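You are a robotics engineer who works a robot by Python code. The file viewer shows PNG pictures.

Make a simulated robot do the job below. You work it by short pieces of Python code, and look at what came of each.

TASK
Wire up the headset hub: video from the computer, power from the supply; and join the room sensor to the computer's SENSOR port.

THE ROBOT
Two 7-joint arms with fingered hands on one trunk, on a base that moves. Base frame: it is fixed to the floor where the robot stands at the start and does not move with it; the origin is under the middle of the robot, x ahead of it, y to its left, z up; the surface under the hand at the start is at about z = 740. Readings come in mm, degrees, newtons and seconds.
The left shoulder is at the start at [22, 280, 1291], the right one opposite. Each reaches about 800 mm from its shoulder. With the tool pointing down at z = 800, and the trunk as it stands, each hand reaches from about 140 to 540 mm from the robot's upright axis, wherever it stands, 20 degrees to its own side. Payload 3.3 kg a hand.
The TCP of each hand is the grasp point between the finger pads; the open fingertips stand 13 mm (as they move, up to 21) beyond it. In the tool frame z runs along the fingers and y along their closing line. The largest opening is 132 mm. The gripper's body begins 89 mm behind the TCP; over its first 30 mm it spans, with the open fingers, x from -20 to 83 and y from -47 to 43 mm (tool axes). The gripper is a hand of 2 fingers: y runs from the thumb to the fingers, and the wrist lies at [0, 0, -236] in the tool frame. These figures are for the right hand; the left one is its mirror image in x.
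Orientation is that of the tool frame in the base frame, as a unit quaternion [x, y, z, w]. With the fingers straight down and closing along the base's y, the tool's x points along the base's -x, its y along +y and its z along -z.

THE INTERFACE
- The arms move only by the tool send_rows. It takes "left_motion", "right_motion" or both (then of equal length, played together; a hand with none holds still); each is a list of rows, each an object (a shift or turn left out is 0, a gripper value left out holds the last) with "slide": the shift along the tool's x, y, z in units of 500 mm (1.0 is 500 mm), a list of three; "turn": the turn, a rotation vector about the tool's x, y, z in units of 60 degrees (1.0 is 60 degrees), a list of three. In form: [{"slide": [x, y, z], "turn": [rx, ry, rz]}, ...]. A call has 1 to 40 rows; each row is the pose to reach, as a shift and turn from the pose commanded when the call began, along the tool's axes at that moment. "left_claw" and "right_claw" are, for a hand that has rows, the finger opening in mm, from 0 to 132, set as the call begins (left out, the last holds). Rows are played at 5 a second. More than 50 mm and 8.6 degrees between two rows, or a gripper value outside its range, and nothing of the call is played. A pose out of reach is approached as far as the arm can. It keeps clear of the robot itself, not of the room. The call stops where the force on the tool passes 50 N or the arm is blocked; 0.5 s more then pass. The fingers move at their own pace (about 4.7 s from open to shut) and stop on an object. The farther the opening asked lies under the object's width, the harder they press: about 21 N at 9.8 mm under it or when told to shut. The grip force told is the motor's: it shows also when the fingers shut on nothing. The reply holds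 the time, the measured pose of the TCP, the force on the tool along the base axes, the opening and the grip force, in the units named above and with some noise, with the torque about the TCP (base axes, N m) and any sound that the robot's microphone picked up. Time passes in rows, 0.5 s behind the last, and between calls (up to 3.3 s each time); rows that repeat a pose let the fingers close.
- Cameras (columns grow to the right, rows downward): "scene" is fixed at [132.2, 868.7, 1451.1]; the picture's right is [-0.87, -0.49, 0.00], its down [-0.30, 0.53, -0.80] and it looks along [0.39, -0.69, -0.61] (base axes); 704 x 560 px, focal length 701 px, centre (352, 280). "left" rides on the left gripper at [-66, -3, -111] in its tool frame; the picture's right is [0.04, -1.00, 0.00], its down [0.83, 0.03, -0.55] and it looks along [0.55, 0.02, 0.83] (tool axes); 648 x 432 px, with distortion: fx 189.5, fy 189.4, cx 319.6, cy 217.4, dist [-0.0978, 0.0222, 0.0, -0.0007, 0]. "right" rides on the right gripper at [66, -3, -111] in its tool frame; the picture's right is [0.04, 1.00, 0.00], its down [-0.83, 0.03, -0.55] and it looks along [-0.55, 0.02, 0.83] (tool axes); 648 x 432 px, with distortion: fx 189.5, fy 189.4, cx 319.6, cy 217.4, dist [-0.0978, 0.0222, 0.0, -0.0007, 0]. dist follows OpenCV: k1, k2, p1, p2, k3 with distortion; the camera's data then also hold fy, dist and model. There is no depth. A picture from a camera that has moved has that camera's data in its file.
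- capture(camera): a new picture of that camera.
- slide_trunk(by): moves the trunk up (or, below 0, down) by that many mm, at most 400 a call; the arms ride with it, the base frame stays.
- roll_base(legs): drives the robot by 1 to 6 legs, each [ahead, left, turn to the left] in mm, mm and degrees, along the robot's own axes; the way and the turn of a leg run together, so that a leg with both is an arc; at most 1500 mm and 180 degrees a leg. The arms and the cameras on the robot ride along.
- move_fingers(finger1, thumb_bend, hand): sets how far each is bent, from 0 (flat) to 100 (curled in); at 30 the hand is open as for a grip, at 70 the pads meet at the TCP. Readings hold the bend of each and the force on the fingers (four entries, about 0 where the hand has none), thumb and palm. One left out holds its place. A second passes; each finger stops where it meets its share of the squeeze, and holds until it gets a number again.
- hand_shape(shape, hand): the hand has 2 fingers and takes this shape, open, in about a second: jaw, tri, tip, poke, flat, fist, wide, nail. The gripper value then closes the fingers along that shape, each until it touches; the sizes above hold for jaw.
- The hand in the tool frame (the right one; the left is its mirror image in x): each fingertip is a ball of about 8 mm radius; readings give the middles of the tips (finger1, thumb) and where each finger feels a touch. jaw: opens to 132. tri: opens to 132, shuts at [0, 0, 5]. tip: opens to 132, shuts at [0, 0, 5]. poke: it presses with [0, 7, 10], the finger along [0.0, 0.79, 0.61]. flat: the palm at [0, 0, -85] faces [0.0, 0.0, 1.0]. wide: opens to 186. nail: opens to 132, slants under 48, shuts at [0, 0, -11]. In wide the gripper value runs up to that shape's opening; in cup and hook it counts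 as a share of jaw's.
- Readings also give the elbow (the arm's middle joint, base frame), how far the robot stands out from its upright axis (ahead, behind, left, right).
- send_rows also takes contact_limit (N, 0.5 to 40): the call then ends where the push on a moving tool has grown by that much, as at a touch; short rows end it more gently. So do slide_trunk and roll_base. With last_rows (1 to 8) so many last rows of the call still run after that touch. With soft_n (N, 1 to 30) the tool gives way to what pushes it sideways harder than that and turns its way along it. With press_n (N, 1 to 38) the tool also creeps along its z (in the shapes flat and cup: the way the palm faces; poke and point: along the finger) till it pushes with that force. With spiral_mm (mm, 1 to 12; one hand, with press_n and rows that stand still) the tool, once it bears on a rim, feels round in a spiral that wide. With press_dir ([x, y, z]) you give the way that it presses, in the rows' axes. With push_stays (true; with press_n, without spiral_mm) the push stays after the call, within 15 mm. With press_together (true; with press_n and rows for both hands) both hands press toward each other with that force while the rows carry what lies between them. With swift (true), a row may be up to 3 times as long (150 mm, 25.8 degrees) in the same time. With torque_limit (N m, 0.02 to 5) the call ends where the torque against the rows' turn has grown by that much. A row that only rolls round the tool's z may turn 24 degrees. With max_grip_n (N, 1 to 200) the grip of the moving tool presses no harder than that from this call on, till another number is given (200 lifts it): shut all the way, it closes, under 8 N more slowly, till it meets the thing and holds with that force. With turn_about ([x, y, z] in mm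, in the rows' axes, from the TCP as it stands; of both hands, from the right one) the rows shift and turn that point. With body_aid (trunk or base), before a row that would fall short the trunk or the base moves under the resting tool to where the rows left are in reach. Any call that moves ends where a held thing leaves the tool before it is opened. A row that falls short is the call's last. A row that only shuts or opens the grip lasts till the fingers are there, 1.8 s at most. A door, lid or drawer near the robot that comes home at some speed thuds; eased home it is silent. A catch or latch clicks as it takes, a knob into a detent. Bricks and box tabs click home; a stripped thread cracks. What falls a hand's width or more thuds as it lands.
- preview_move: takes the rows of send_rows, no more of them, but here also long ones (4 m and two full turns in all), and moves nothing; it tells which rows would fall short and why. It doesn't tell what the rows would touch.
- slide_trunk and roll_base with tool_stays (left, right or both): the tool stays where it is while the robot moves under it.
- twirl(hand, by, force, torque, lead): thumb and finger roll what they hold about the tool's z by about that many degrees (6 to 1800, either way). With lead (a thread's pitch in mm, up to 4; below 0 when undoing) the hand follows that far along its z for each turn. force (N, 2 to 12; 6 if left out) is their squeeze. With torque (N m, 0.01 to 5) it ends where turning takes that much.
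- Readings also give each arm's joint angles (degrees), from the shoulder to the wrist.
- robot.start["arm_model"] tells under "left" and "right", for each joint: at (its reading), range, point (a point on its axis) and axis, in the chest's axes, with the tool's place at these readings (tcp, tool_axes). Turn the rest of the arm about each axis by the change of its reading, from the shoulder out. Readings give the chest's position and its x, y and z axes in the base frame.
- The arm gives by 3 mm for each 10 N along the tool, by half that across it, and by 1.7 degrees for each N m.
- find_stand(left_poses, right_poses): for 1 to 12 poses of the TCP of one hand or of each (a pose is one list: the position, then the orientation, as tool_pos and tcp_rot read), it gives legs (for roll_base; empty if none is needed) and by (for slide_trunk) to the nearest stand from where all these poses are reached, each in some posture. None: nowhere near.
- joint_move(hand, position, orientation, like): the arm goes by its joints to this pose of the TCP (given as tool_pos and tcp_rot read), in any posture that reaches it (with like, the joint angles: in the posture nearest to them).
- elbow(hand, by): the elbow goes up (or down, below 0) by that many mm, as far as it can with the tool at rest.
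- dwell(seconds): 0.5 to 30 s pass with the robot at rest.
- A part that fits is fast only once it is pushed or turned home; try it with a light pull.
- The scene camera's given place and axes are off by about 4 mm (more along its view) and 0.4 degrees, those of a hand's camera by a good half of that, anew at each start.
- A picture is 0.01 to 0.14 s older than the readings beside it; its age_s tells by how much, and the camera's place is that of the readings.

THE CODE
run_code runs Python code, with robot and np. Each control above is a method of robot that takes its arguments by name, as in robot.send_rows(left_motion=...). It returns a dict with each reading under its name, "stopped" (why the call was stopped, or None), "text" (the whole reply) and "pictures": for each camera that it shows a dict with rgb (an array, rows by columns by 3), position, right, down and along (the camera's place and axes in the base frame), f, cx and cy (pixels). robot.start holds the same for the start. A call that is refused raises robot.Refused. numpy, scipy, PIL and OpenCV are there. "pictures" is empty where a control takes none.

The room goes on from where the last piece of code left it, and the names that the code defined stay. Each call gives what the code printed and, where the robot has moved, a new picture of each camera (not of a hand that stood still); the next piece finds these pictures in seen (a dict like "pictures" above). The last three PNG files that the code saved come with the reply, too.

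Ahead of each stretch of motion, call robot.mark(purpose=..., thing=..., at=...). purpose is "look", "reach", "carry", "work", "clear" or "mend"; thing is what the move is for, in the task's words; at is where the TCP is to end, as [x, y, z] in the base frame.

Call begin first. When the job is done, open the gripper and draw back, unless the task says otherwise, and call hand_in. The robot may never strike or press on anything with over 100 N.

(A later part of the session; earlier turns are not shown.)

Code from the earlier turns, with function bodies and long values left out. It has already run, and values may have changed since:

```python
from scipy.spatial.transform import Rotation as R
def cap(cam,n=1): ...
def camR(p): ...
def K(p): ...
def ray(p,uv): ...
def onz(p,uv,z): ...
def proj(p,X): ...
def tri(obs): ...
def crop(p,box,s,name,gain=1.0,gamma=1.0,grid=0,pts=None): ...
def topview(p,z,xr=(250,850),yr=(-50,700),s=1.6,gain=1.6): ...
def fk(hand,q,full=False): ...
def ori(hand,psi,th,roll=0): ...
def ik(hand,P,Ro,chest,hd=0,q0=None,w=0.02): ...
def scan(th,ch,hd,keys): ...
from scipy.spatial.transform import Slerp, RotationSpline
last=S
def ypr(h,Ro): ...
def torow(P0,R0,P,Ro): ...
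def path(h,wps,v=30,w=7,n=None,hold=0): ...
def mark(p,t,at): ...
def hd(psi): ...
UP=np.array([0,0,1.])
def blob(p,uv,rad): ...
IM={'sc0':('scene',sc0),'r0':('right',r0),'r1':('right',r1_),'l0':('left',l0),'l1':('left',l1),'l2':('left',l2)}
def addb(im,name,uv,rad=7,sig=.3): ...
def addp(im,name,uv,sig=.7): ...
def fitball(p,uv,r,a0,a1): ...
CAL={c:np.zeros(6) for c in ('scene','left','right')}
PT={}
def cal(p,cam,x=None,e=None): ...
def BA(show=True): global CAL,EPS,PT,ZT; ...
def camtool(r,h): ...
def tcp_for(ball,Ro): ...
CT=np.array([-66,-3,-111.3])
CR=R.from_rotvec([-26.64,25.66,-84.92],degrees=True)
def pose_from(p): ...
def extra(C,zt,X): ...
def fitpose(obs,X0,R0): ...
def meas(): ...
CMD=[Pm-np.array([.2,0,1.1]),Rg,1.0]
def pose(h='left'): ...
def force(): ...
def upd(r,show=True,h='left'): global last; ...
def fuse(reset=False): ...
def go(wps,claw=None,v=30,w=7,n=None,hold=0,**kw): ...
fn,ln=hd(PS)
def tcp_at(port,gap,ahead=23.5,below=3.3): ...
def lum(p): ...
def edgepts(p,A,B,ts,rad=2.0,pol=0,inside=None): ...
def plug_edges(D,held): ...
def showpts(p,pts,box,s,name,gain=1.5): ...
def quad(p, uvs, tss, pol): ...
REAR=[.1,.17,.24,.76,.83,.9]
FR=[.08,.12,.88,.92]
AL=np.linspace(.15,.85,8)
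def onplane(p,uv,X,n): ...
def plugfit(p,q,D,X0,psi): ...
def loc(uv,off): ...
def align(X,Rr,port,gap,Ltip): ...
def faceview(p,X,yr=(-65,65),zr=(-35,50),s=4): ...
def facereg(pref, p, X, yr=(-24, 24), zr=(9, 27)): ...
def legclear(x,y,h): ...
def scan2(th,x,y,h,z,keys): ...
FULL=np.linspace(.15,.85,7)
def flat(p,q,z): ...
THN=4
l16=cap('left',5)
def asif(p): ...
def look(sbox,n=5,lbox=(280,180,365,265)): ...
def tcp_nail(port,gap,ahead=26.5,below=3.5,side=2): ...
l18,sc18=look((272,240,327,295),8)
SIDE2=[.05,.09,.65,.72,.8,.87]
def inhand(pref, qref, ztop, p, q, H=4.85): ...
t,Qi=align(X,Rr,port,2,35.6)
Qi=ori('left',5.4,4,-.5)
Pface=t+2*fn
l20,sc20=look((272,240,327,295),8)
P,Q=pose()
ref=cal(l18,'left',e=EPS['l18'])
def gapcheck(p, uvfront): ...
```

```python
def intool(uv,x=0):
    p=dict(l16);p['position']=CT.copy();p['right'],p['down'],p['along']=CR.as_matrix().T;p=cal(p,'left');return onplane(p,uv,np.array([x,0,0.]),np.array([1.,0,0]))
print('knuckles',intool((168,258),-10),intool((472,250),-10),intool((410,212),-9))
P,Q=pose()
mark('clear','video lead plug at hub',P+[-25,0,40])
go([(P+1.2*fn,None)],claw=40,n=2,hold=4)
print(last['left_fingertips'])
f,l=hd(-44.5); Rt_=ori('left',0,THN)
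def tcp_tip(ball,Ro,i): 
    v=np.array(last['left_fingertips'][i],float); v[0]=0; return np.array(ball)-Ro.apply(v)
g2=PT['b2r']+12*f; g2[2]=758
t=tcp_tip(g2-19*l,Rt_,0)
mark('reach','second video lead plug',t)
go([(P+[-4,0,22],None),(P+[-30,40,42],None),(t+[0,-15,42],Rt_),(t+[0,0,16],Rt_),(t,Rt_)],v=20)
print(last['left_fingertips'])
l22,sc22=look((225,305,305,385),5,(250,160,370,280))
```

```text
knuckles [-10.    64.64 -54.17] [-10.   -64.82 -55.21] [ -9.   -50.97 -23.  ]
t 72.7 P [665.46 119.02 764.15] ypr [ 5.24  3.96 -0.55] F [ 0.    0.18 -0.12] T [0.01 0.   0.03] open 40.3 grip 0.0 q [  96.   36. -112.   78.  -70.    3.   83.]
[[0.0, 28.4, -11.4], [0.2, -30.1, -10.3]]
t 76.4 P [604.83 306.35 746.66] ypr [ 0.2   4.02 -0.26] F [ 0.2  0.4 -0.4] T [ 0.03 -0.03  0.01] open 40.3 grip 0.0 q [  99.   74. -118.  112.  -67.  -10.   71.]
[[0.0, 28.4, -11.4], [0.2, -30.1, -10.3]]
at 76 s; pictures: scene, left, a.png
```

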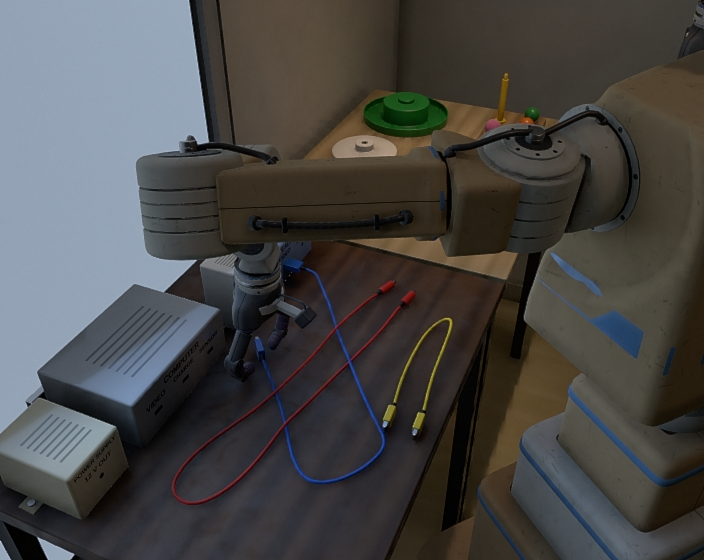

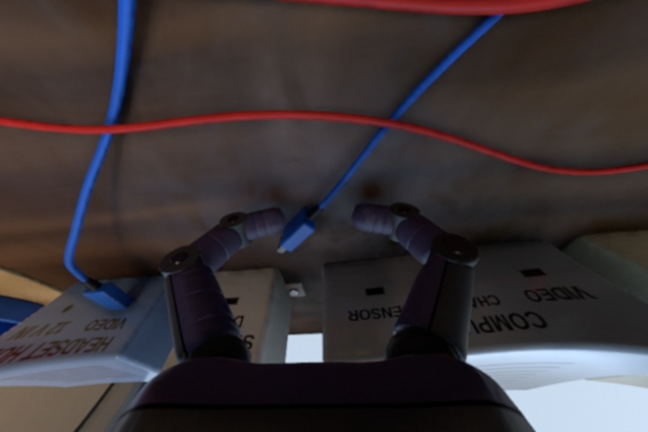

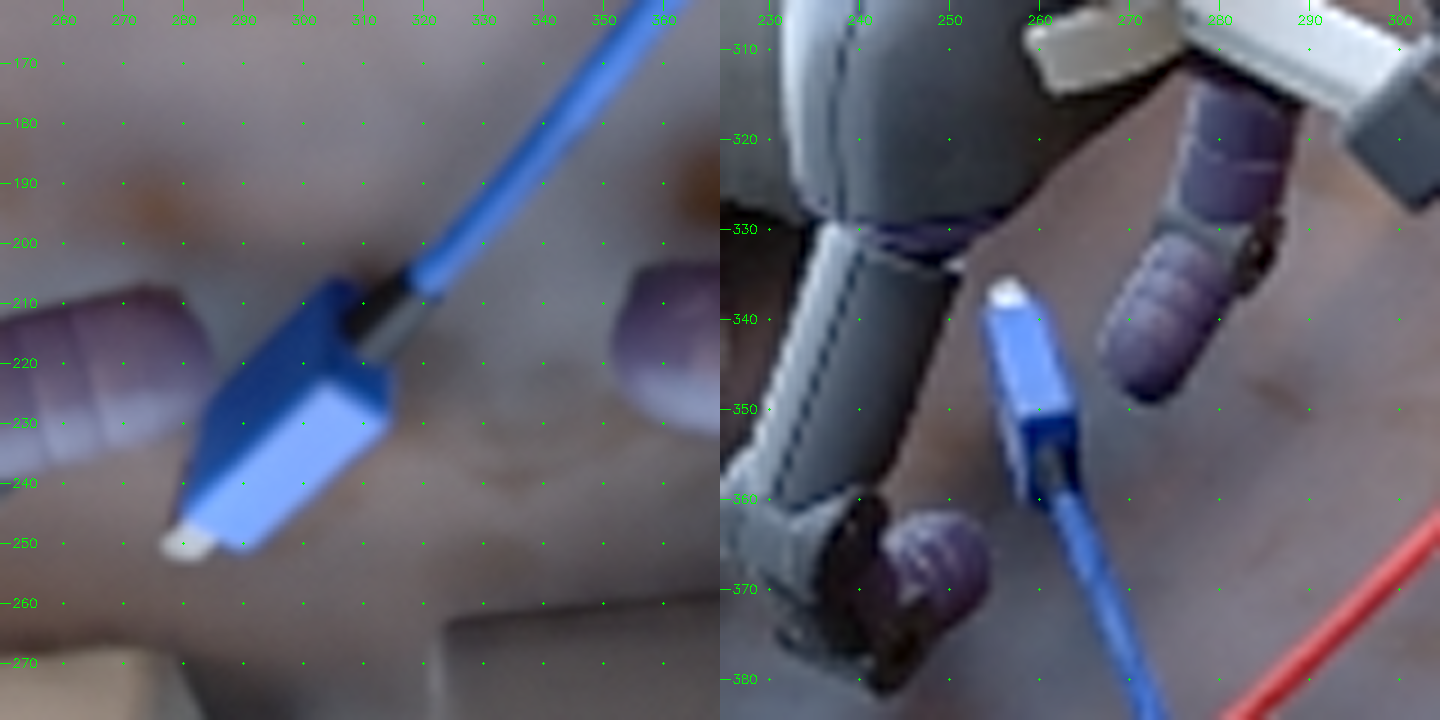

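```python
IM['l22']=('left',l22)
print(addb('l22','compS',(375,291),(14,7)),addb('l22','compV',(533,272),(18,8),.4))
c=asif(l22); rear=onz(c,(309.3,226.3),ZT+19.3); fr=onz(c,(285,248.7),ZT+19.3);print(rear,fr,PT['b2r'])
P,Q=pose(); B=P+Q.apply([0,28.4,-11.4]); lat=(B-rear)@l; print(B,lat,(B-rear)@f)
def at_(u,z): return np.r_[(P+(u-lat)*l)[:2],z-11.4]
mark('work','second video lead plug: lay it flat',at_(15,757))
go([(at_(-13,758.3),None),(at_(-4,760.3),None),(at_(6,760.3),None),(at_(15,757),None)],v=4,hold=2)
print(last['left_finger forces'])
l23,sc23=look((225,305,305,385),5,(230,160,350,280))
```

```text
[374.51 290.83] [532.18 272.24]
[608.34 300.71 761.18] [627.89 282.48 761.18] [608.55 299.76 759.85]
[603.94 277.87 758.14] -19.37498193501475 12.874776734788403
t 79.4 P [628.84 330.52 747.14] ypr [ 0.15  4.   -0.36] F [-0.48 -0.37  1.18] T [-0.06  0.03 -0.01] open 39.8 grip 0.0 q [ 100.   76. -118.  105.  -67.   -7.   62.]
[1.9, 0.0, 0.0, 0.1, 0.1, 0.0]
at 79 s; pictures: scene, left, a.png
```

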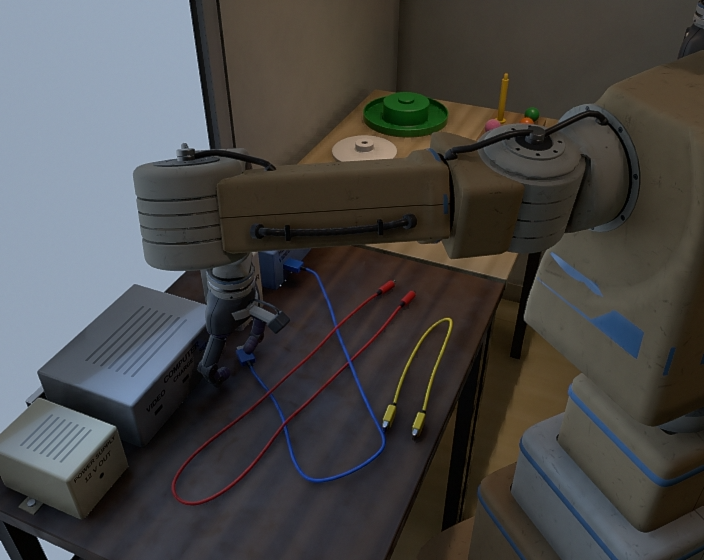

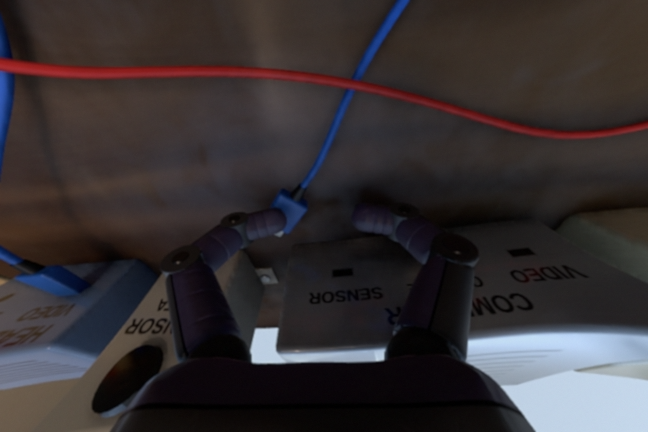

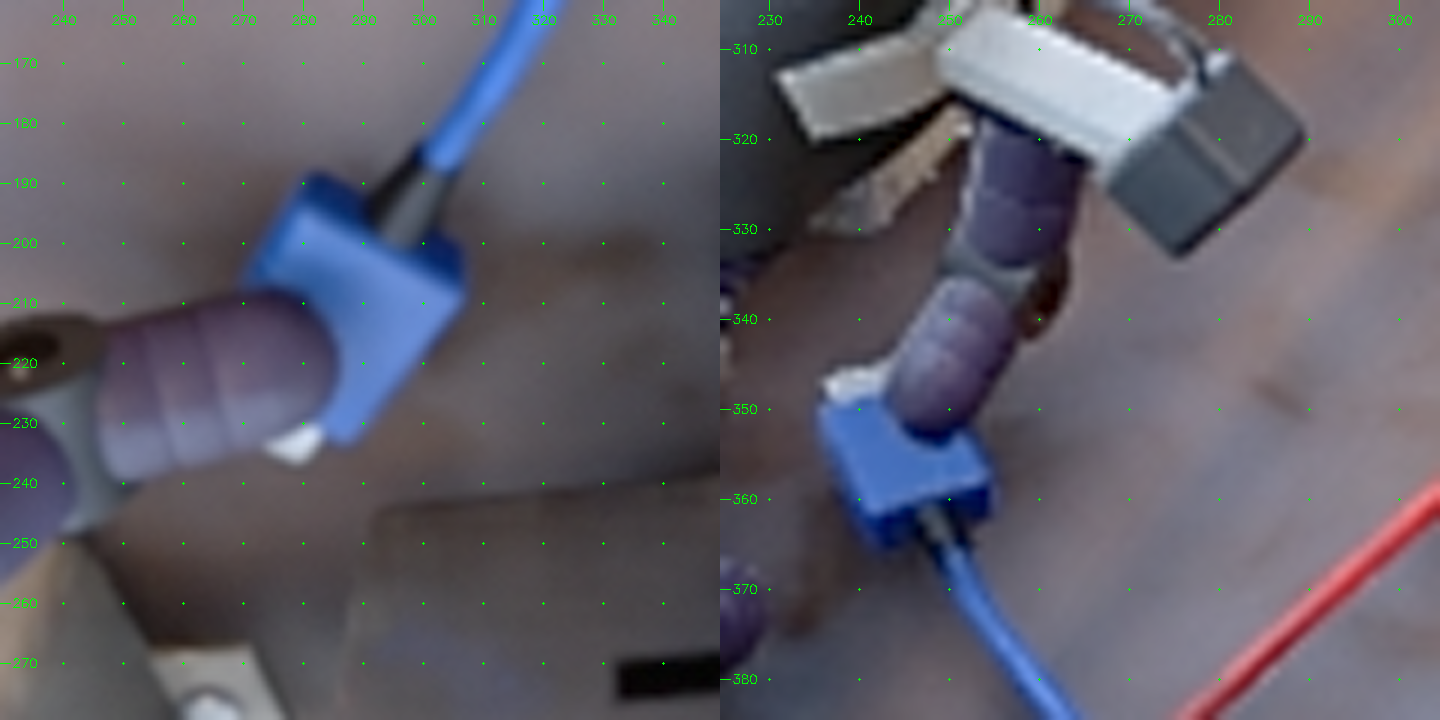

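```python
c=asif(l23); cs=[onz(c,u,ZT+9.7) for u in [(280,194.5),(306.5,208.5),(288,234)]];d=cs[2]-cs[1];print(cs,np.degrees(np.arctan2(d[1],d[0])))
P,Q=pose()
t=P+[-25,10,-1]
mark('work','second video lead plug: draw it clear',t)
go([(P+[0,2,-1],None),(t,None)],v=5,hold=1)
print(last['left_finger forces'])
l24,sc24=look((225,305,305,385),5,(230,160,350,280))
```

```text
[array([614.24, 308.38, 751.58]), array([625.21, 323.56, 751.58]), array([646.62, 308.67, 751.58])] -34.81182723552864
t 81.5 P [603.5  341.84 745.14] ypr [ 0.15  4.   -0.29] F [ 0.  -0.1  0.6] T [0.   0.02 0.01] open 39.7 grip 0.1 q [  99.   80. -118.  111.  -68.  -10.   64.]
[0.0, 0.1, 0.0, 0.0, 0.0, 0.1]
at 82 s; pictures: scene, left, a.png
```

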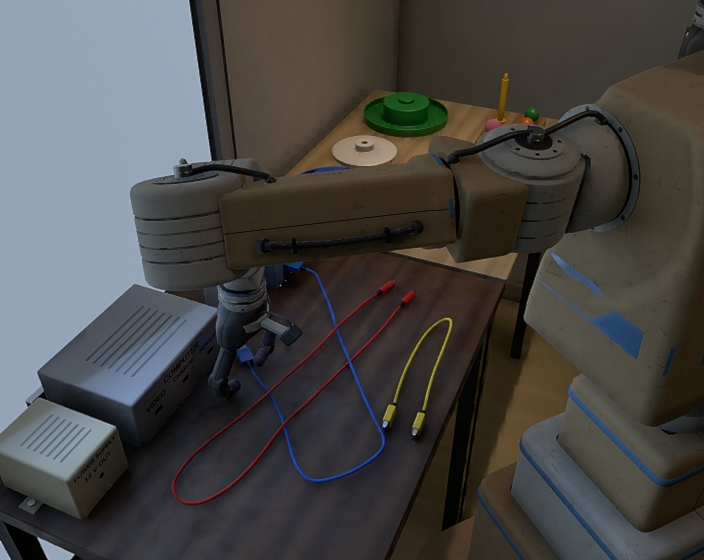

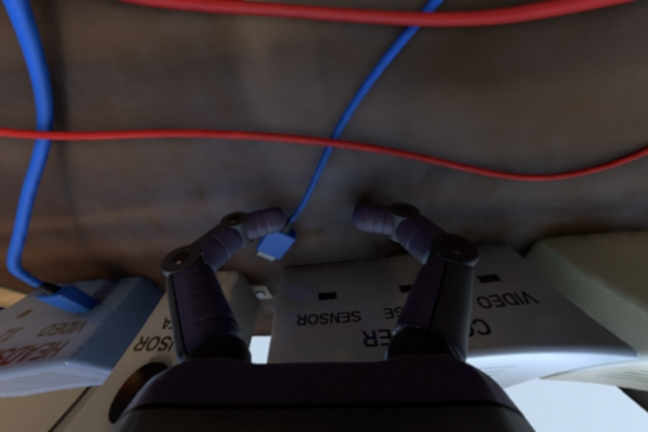

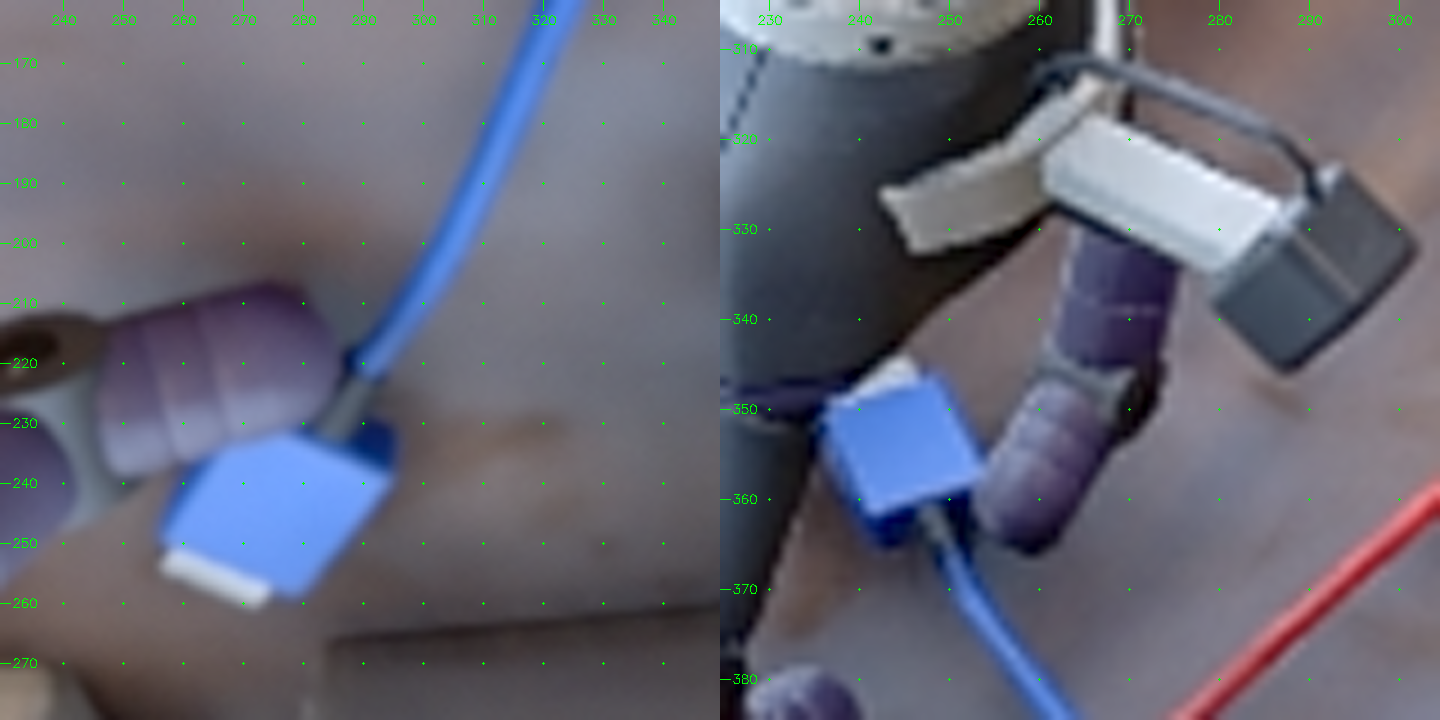

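```python
P,Q=pose()
def fb(x,y,z): return np.array([x,y,z])-Q.apply([0,24.4,-11.2])
mark('work','second video lead plug: turn it square',fb(639.6,296.4,750))
go([(fb(612,292,756),None),(fb(625,286,750.3),None),(fb(633.5,290.5,750),None),(fb(639.6,297,750),None),(fb(630,293,751),None)],claw=32,v=6)
print(last['left_fingertips'])
l25,sc25=look((225,305,305,385),5,(260,170,380,290))
```

```text
t 84.8 P [631.36 317.04 739.33] ypr [ 0.15  4.04 -0.26] F [-0.8  0.5 -1. ] T [-0.03 -0.02 -0.02] open 30.4 grip 0.1 q [ 100.   73. -120.  104.  -64.   -7.   65.]
[[0.6, 24.4, -10.9], [0.4, -24.8, -11.5]]
at 85 s; pictures: scene, left, a.png
```

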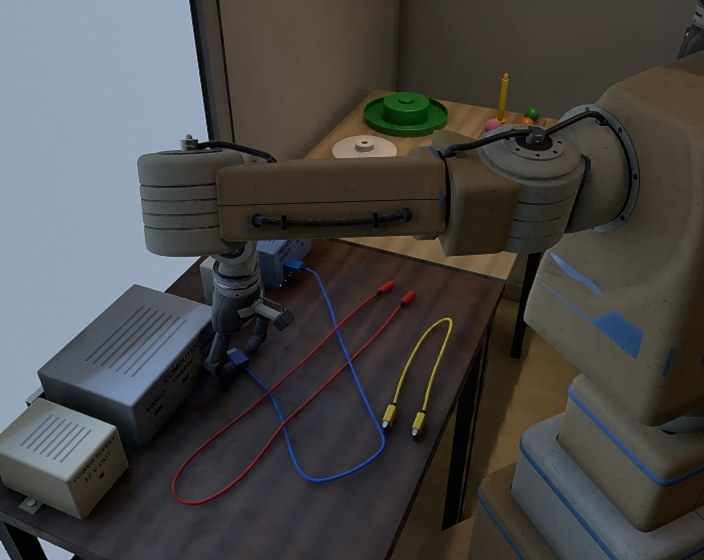

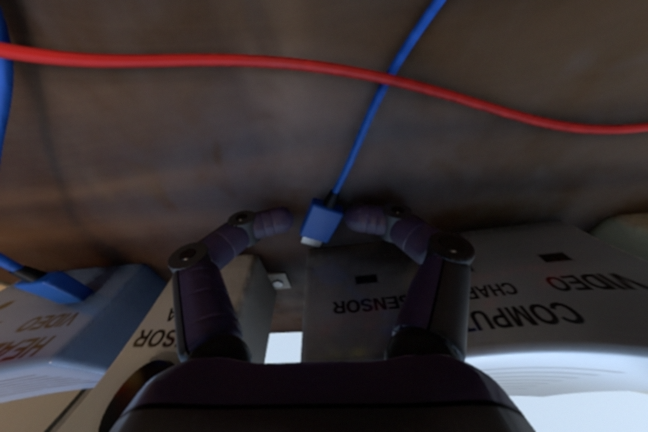

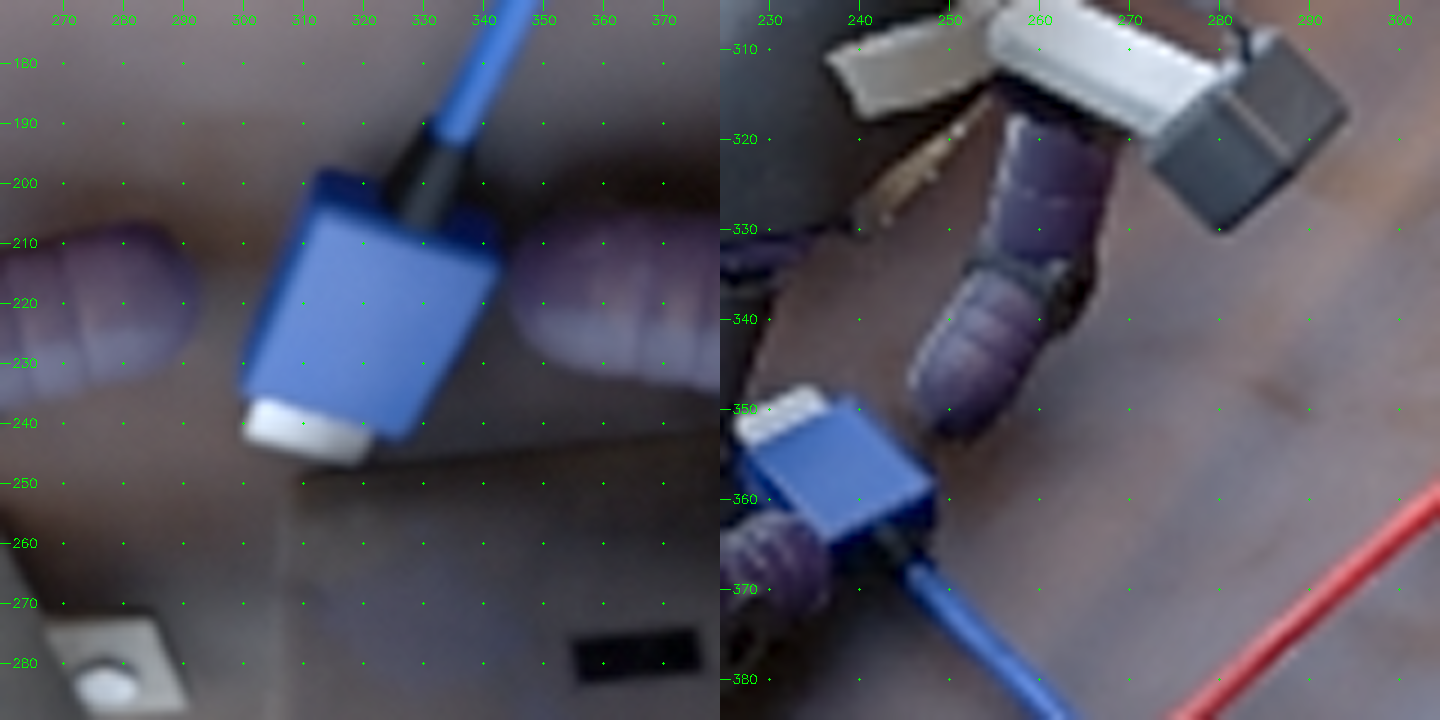

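```python
IM['l25']=('left',l25)
print(addb('l25','compS',(365.5,279),(15,7)),addb('l25','compV',(554,257),(20,8),.4))
BA(False);print(CAL['left'],ZT,PT['compS'],PT['compV'],EPS['l25'])
q25,pp=quad(l25,[(312.5,204),(343,213.5),(326.5,243),(299.5,234.5)],[REAR,FULL,FR,FULL],-1)
rear,psi=flat(asif(l25),q25,ZT+9.7)
def kn_clear(P,Q,port): return min((PT[port]-(P+Q.apply([11,s*65,-54])))@fn for s in (1,-1))
for dy in (0,3,5):
    f,l=hd(psi);Rg=ori('left',psi+dy,6); t=rear+9*f+12*Rg.apply([0,0,1]);t[2]=737
    print(dy,t,kn_clear(t,Rg,'compS'))
```

```text
[365.78 278.73] [554.23 256.92]
[ 0.57 -0.52  2.95 -0.11  0.04  0.14] 741.7365518868756 [661.76 345.58 774.24] [649.53 465.64 774.2 ] [ 0.25 -0.06 -0.1   0.    0.02 -0.01]
rear [624.34 323.65 751.44] psi -23.0 L 25.2 W 19.2 19.4
0 [633.78 319.64 737.  ] -5.50951236092481
3 [633.8 319.7 737. ] -2.6432786768759504
5 [633.81 319.74 737.  ] -0.6798818890930547
at 85 s; pictures: none, as the robot has not moved
```

```python
f,l=hd(psi);Rg=ori('left',-13.5,9); t=rear+9.5*f+12*Rg.apply([0,0,1])+0.5*l;t[2]=738.5
print(t,kn_clear(t,Rg,'compS'))
mark('reach','second video lead plug',t-[0,0,2])
def nailgrip(t,Rg,zt=736.3,first=6):
    t=np.array(t);t[2]=zt
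    go([(t,Rg)],v=3,w=3)
    P,Q=pose()
    go([(P,None)],n=2,hold=7,claw=0,press_n=4,max_grip_n=first)
    print(last['left_fingertips'],last.get('left_touch'),last['left_finger forces'])
    return cap('left',6)
l26=nailgrip(t,Rg)
crop(l26,(280,180,365,265),10,'a.png',1.8,.75,10)
```

```text
[635.1  319.95 738.5 ] 5.341803817220958
t 86.5 P [635.37 319.53 737.39] ypr [-13.87   8.99   0.25] F [-1.4 -1.9  4.3] T [-0.05  0.05  0.03] open 31.0 grip 0.1 q [  99.   77. -120.  108.  -60.  -13.   50.]
t 89.2 P [635.47 320.2  736.15] ypr [-13.81   8.95   0.31] F [0.66 0.06 3.56] T [0.03 0.06 0.  ] open 18.6 grip 5.9 q [  99.   77. -120.  108.  -60.  -13.   50.]
[[-0.1, 16.2, -12.9], [-0.3, -17.0, -12.7]] [[-0.7, 11.3, -7.9], [-1.6, -11.2, -10.0]] [7.4, 0.0, 0.1, 0.0, 7.2, 0.1]
at 89 s; pictures: scene, left, a.png
```

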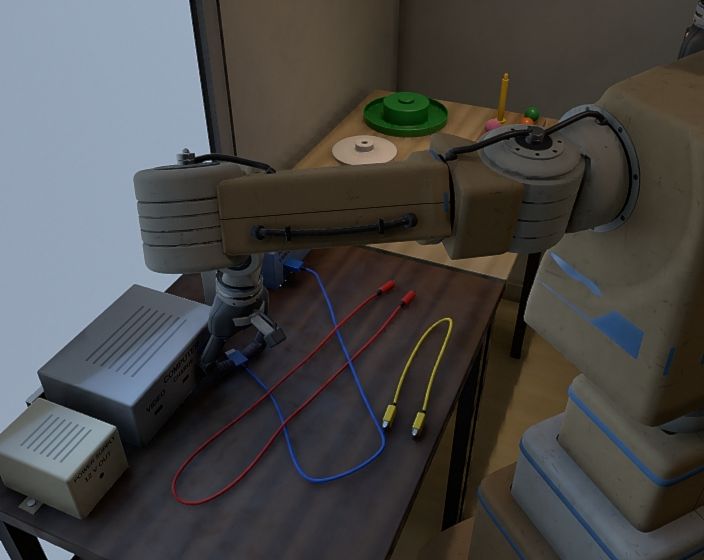

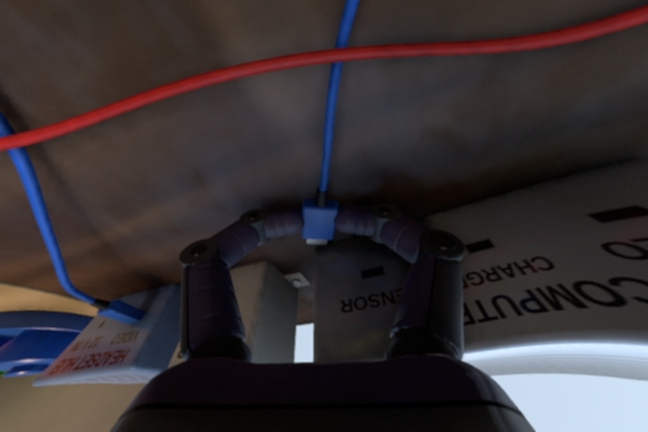

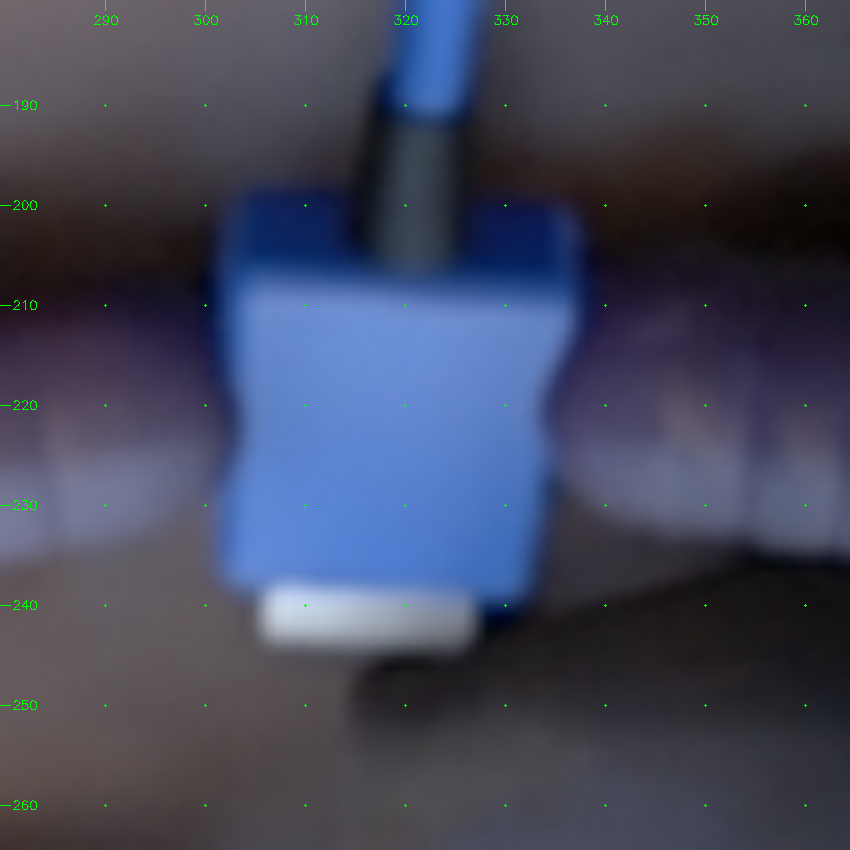

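```python
IM['l26']=('left',l26)
print(addb('l26','compS',(372.5,272.5),(15,8)),addb('l26','compV',(620,214),(26,12),30))
BA(False);print(EPS['l26'],ZT)
c26=cal(l26,'left',e=EPS['l26'])
S2=[1-s for s in SIDE2]
q26,_=quad(l26,[(302.5,207.5),(337.5,210),(333,240.3),(301,238.5)],[REAR,SIDE2,FR,S2],-1)
flat(c26,q26,ZT+9.7)
def pregoal(pic,q,port,gap,Lt,thick=9.7):
    c=asif(pic); X,Rr=inhand(c,q,ZT+thick,c,q,thick/2)
    t,Qi=align(X,Rr,PT[port],gap,Lt); return t,Qi
Pm,_=meas(); CMDkeep=CMD[0].copy(); CMD[0]=Pm
t,Qi=pregoal(l26,q26,'compV',10,35.6); CMD[0]=CMDkeep
print(t,ypr('left',Qi),kn_clear(t+18*fn,Qi,'compV'))
P,Q=pose()
wps=[(P+[-5,2,14],None),((P+t)/2+[-14,0,14],Slerp([0,1],R.concatenate([Q,Qi]))(.65)),(t,Qi)]
print(robot.preview_move(left_motion=path('left',wps,v=18))['text'])
go([(P,None)],n=2,hold=3,claw=0,press_n=4,max_grip_n=200); Ztab=(meas()[0][2]+Pm[2])/2
mark('carry','video lead plug to computer VIDEO',t)
go(wps,v=18)
print(last['left_fingertips'],last.get('left_touch'),last['left_finger forces'])
l27,sc27=look((140,380,210,450),8)
```

```text
[372.63 271.89] [620.15 213.59]
[-0.24  0.61 -0.04 -0.03 -0.01  0.01] 741.9478491361075
rear [624.4  324.66 751.65] psi -20.2 L 25.8 W 19.4 18.9
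psi0 -21.0 slip [0. 0. 0. 0. 0. 0.]
plug ypr [-20.95   0.     0.  ] port-tip (fwd,left,up) [  7.58 154.04  27.66]
[616.12 462.42 763.81] [13.25  9.    0.  ] 4.675975101686824
every row is in reach
left fingertips at the last pose, as now bent (base frame): [[619.0, 446.0, 777.0], [611.0, 478.0, 777.0]]
t 90.4 P [635.26 320.01 735.95] ypr [-13.88   8.96   0.23] F [0.32 0.04 4.17] T [0.   0.01 0.  ] open 17.4 grip 20.7 q [  99.   77. -120.  108.  -60.  -13.   50.]
t 93.8 P [616.46 460.96 765.43] ypr [13.3   9.23  0.19] F [-0.6 -0.3 -1. ] T [ 0.01 -0.01  0.  ] open 16.5 grip 9.8 q [ 102.  101. -112.  107.  -73.  -13.   54.]
[[0.0, 16.2, -11.2], [-0.3, -17.0, -12.7]] [[0.6, 10.2, -10.4], [-1.3, -10.8, -11.5]] [8.2, 0.0, 0.1, 0.0, 8.2, 0.0]
at 94 s; pictures: scene, left, a.png
```

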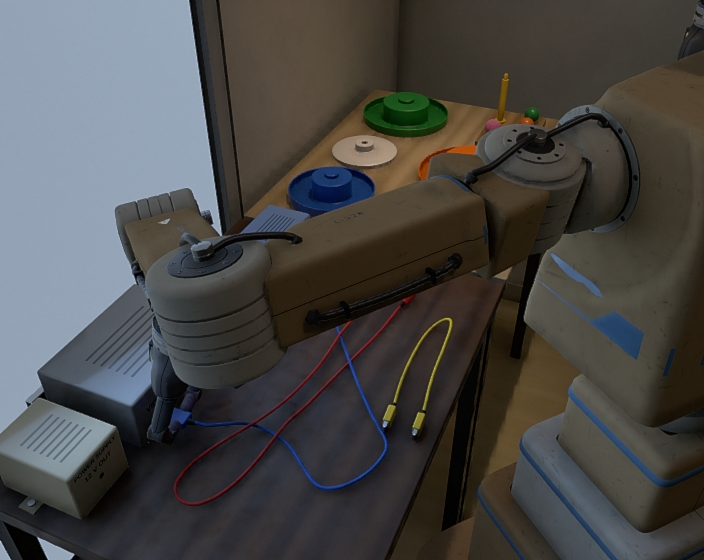

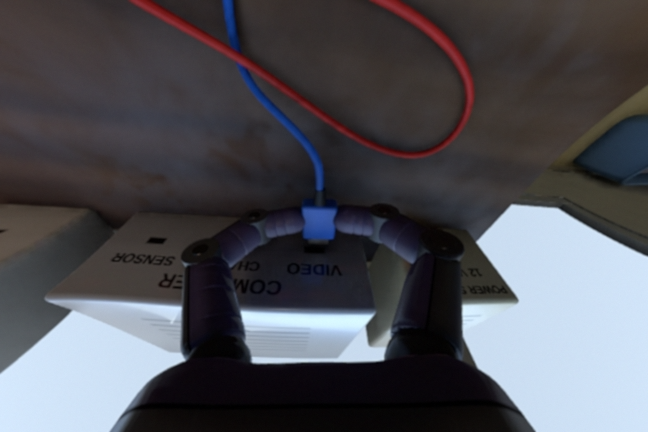

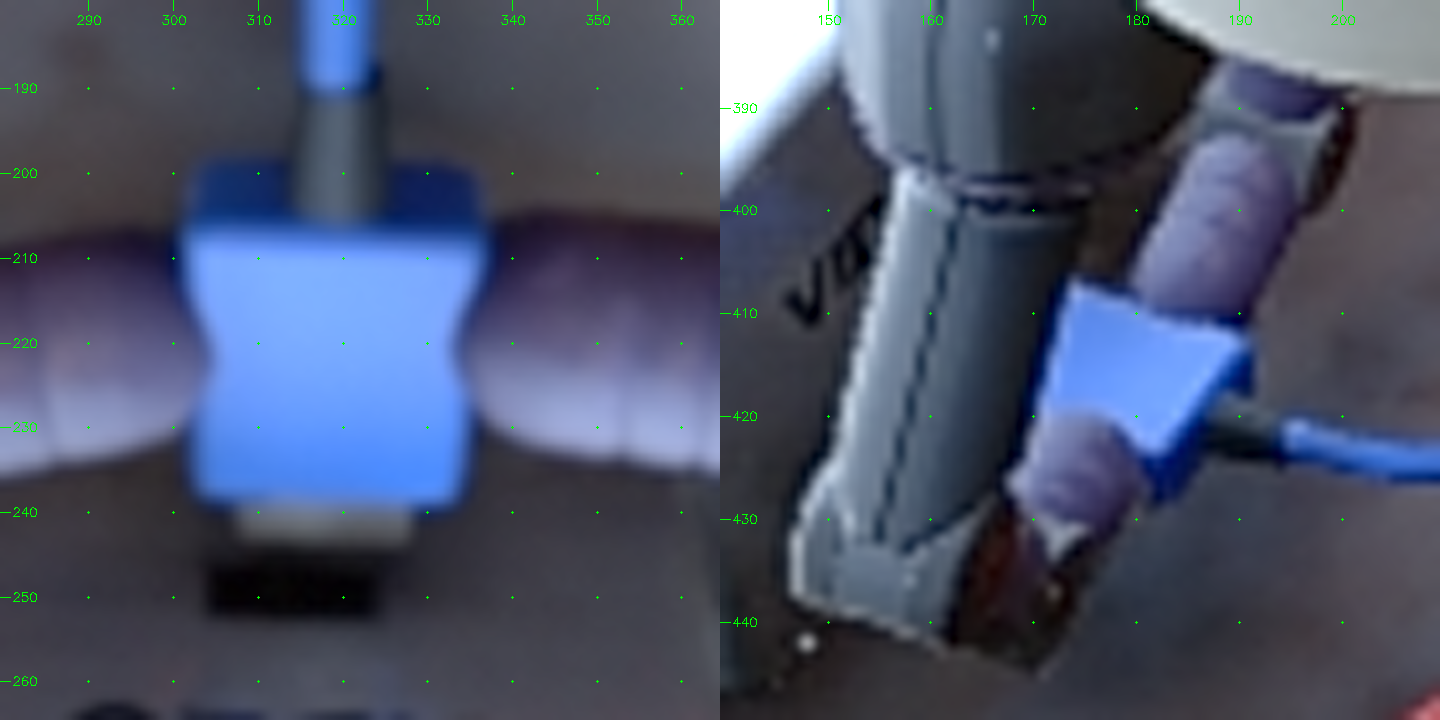

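```python
IM['l27']=('left',l27)
qp,_=quad(l27,[(304,246),(324.5,246.5),(324.3,252.8),(304,252.3)],[AL,[.4,.6],AL,[.4,.6]],1); uvp=qp.mean(0); print(qp)
addp('l27','compV',uvp,.3); addb('l27','compS',(156,241),(16,7))
BA(False);print(EPS['l27'],ZT,PT['compV'])
c26=cal(l26,'left',e=EPS['l26']);c27=cal(l27,'left',e=EPS['l27'])
q27,_=quad(l27,[(301.5,207),(336.5,208.3),(333.8,239.7),(302.3,239)],[REAR,SIDE2,FR,S2],-1)
X,Rr=inhand(c26,q26,ZT+9.7,c27,q27)
port=onplane(c27,uvp,PT['compV'],fn); print(proj(c27,X+Rr.apply([35.6,0,1.9])))
t,Qi=align(X,Rr,port,3,35.2);print(t,ypr('left',Qi),pose()[0],Ztab+27.6+.6)
```

```text
[[303.69 245.36]
 [324.66 244.54]
 [324.38 253.11]
 [303.69 252.59]]
[ 0.44  0.08  0.05 -0.01  0.04  0.02] 742.1932335082898 [649.3  464.64 774.63]
psi0 -21.5 slip [-0.36 -0.07 -0.27  0.16 -1.13  2.25]
[316.57 245.01]
plug ypr [ 8.08 -1.37  0.17] port-tip (fwd,left,up) [11.12 -0.96 -2.93]
[624.15 462.26 762.51] [10.99  7.75  0.07] [616.36 461.59 764.91] 764.2509967060159
at 94 s; pictures: none, as the robot has not moved
```

```python
t[2]=764.2; Qi=ori('left',11,8.4,0); Pface=t+3*fn
mark('work','push video plug into computer VIDEO',Pface+9*fn)
go([(t,Qi),(Pface+6*fn,Qi)],v=1.5,contact_limit=2.5,claw=0,max_grip_n=200)
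print('in',(meas()[0]-Pface)@np.array([fn,ln,UP]).T,last['left_fingertips'],last['left_finger forces'])
l28,sc28=look((140,380,210,450),8)
```

```text
t 96.3 P [626.57 462.47 764.04] ypr [10.83  8.52  0.07] F [-0.8 -0.4  0.6] T [0.01 0.   0.  ] open 16.3 grip 12.5 q [ 101.   99. -112.  103.  -72.  -11.   49.]
    ["stopped in row 10 (left hand): the force on the tool changed by as much as was asked; the commanded pose now lies on the row's line, as far along as the tool got"]
in [-0.58 -0.04 -0.16] [[0.0, 16.2, -11.2], [0.5, -17.4, -11.2]] [11.7, 0.1, 0.0, 0.0, 10.9, 0.1]
at 96 s; pictures: scene, left, a.png
```

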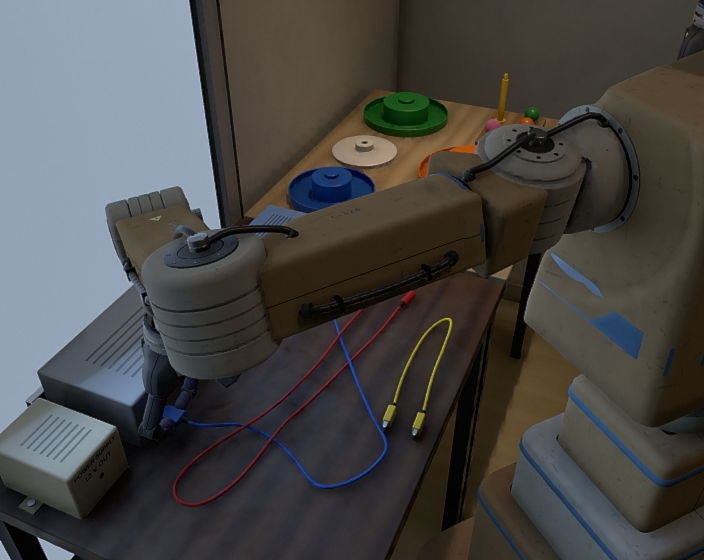

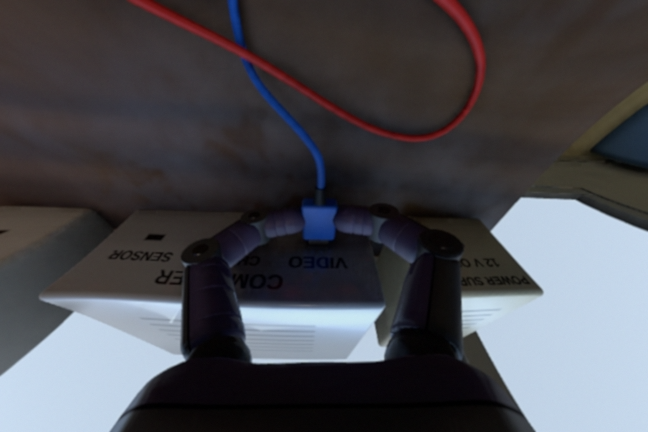

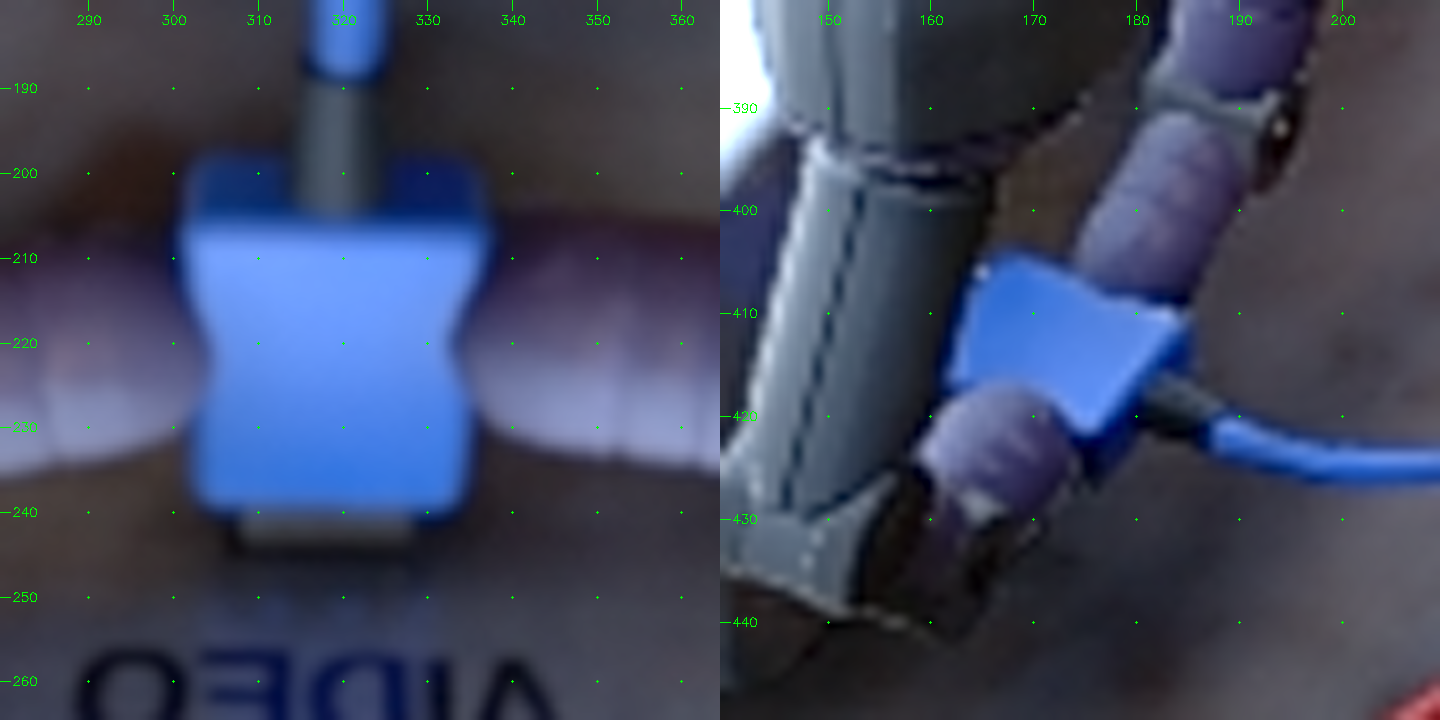

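```python
P,Q=pose(); P1=P+.8*UP-.4*ln
go([(P1,None),(P1+6*fn,None)],v=1,contact_limit=8)
print('in',(meas()[0]-Pface)@np.array([fn,ln,UP]).T,last['left_fingertips'],last['left_finger forces'])
l29,sc29=look((140,380,210,450),8)
```

```text
t 98.7 P [628.75 461.66 764.98] ypr [10.72  8.22  0.12] F [-7.7 -2.4 -0.3] T [ 0.04 -0.04 -0.04] open 16.1 grip 21.2 q [ 101.   98. -112.  102.  -72.  -10.   49.]
in [ 1.52 -1.07  0.78] [[0.0, 16.2, -11.2], [0.5, -15.6, -11.5]] [19.0, 0.0, 0.0, 0.0, 17.7, 0.0]
at 99 s; pictures: scene, a.png
```

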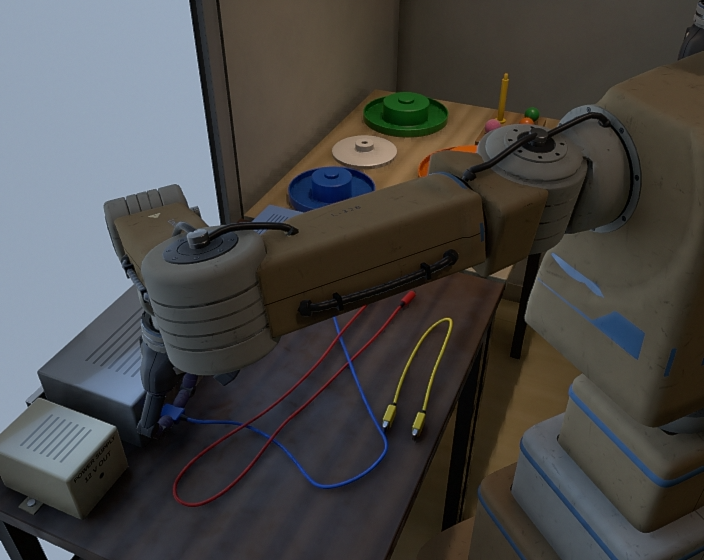

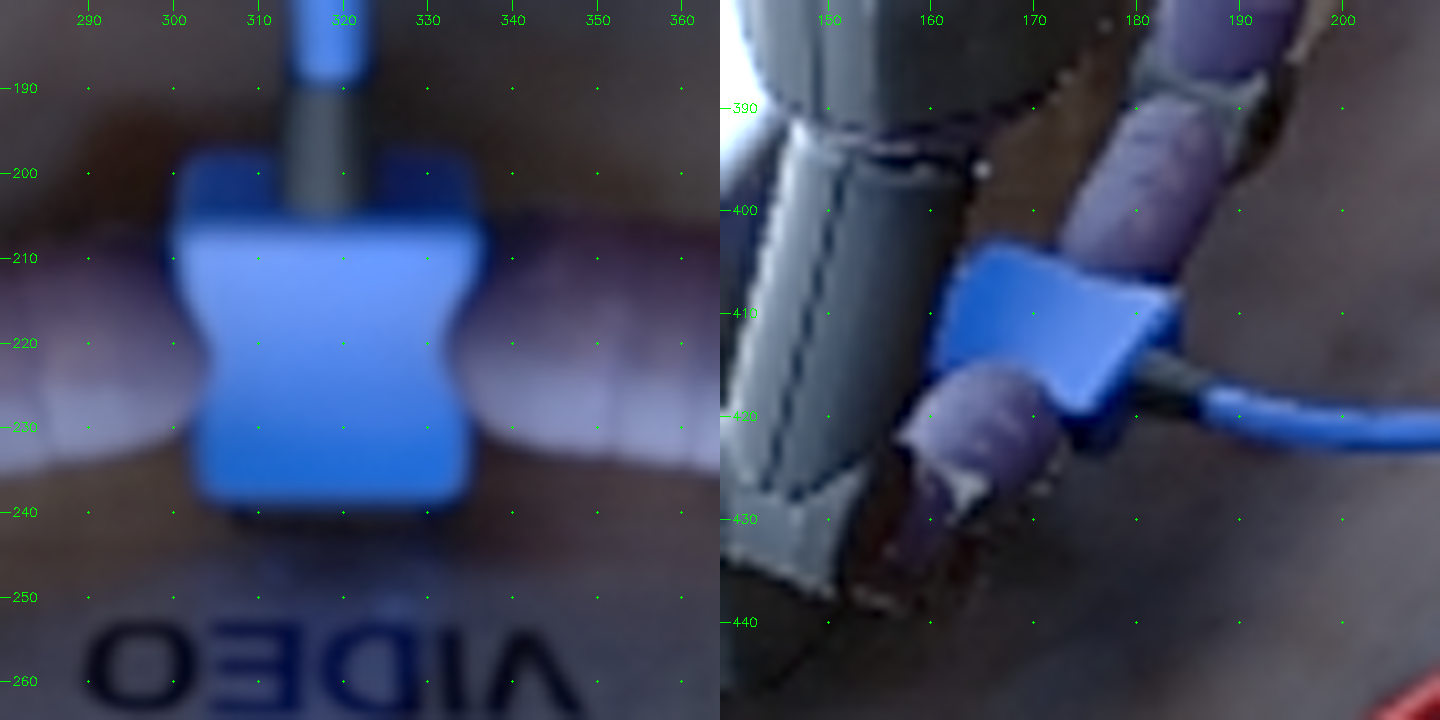

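```python
P,Q=pose(); Q2=R.from_euler('z',-1.5,degrees=True)*Q
go([(P+2*fn,Q2),(P+8.5*fn,Q2)],v=1,contact_limit=8)
print('in',(meas()[0]-Pface)@np.array([fn,ln,UP]).T,last['left_fingertips'],last['left_finger forces'])
l30,sc30=look((140,380,210,450),8)
```

```text
t 101.0 P [635.9  462.43 766.03] ypr [9.24 7.89 0.24] F [-13.8  -2.2   1.5] T [ 0.03 -0.09 -0.08] open 15.7 grip 21.4 q [ 101.   97. -112.  100.  -71.   -9.   46.]
    ['heard: snap']
in [ 8.7  -1.02  1.83] [[0.0, 16.2, -11.2], [0.5, -15.6, -11.5]] [19.6, 0.0, 0.0, 0.1, 19.3, 0.1]
at 101 s; pictures: scene, left, a.png
```

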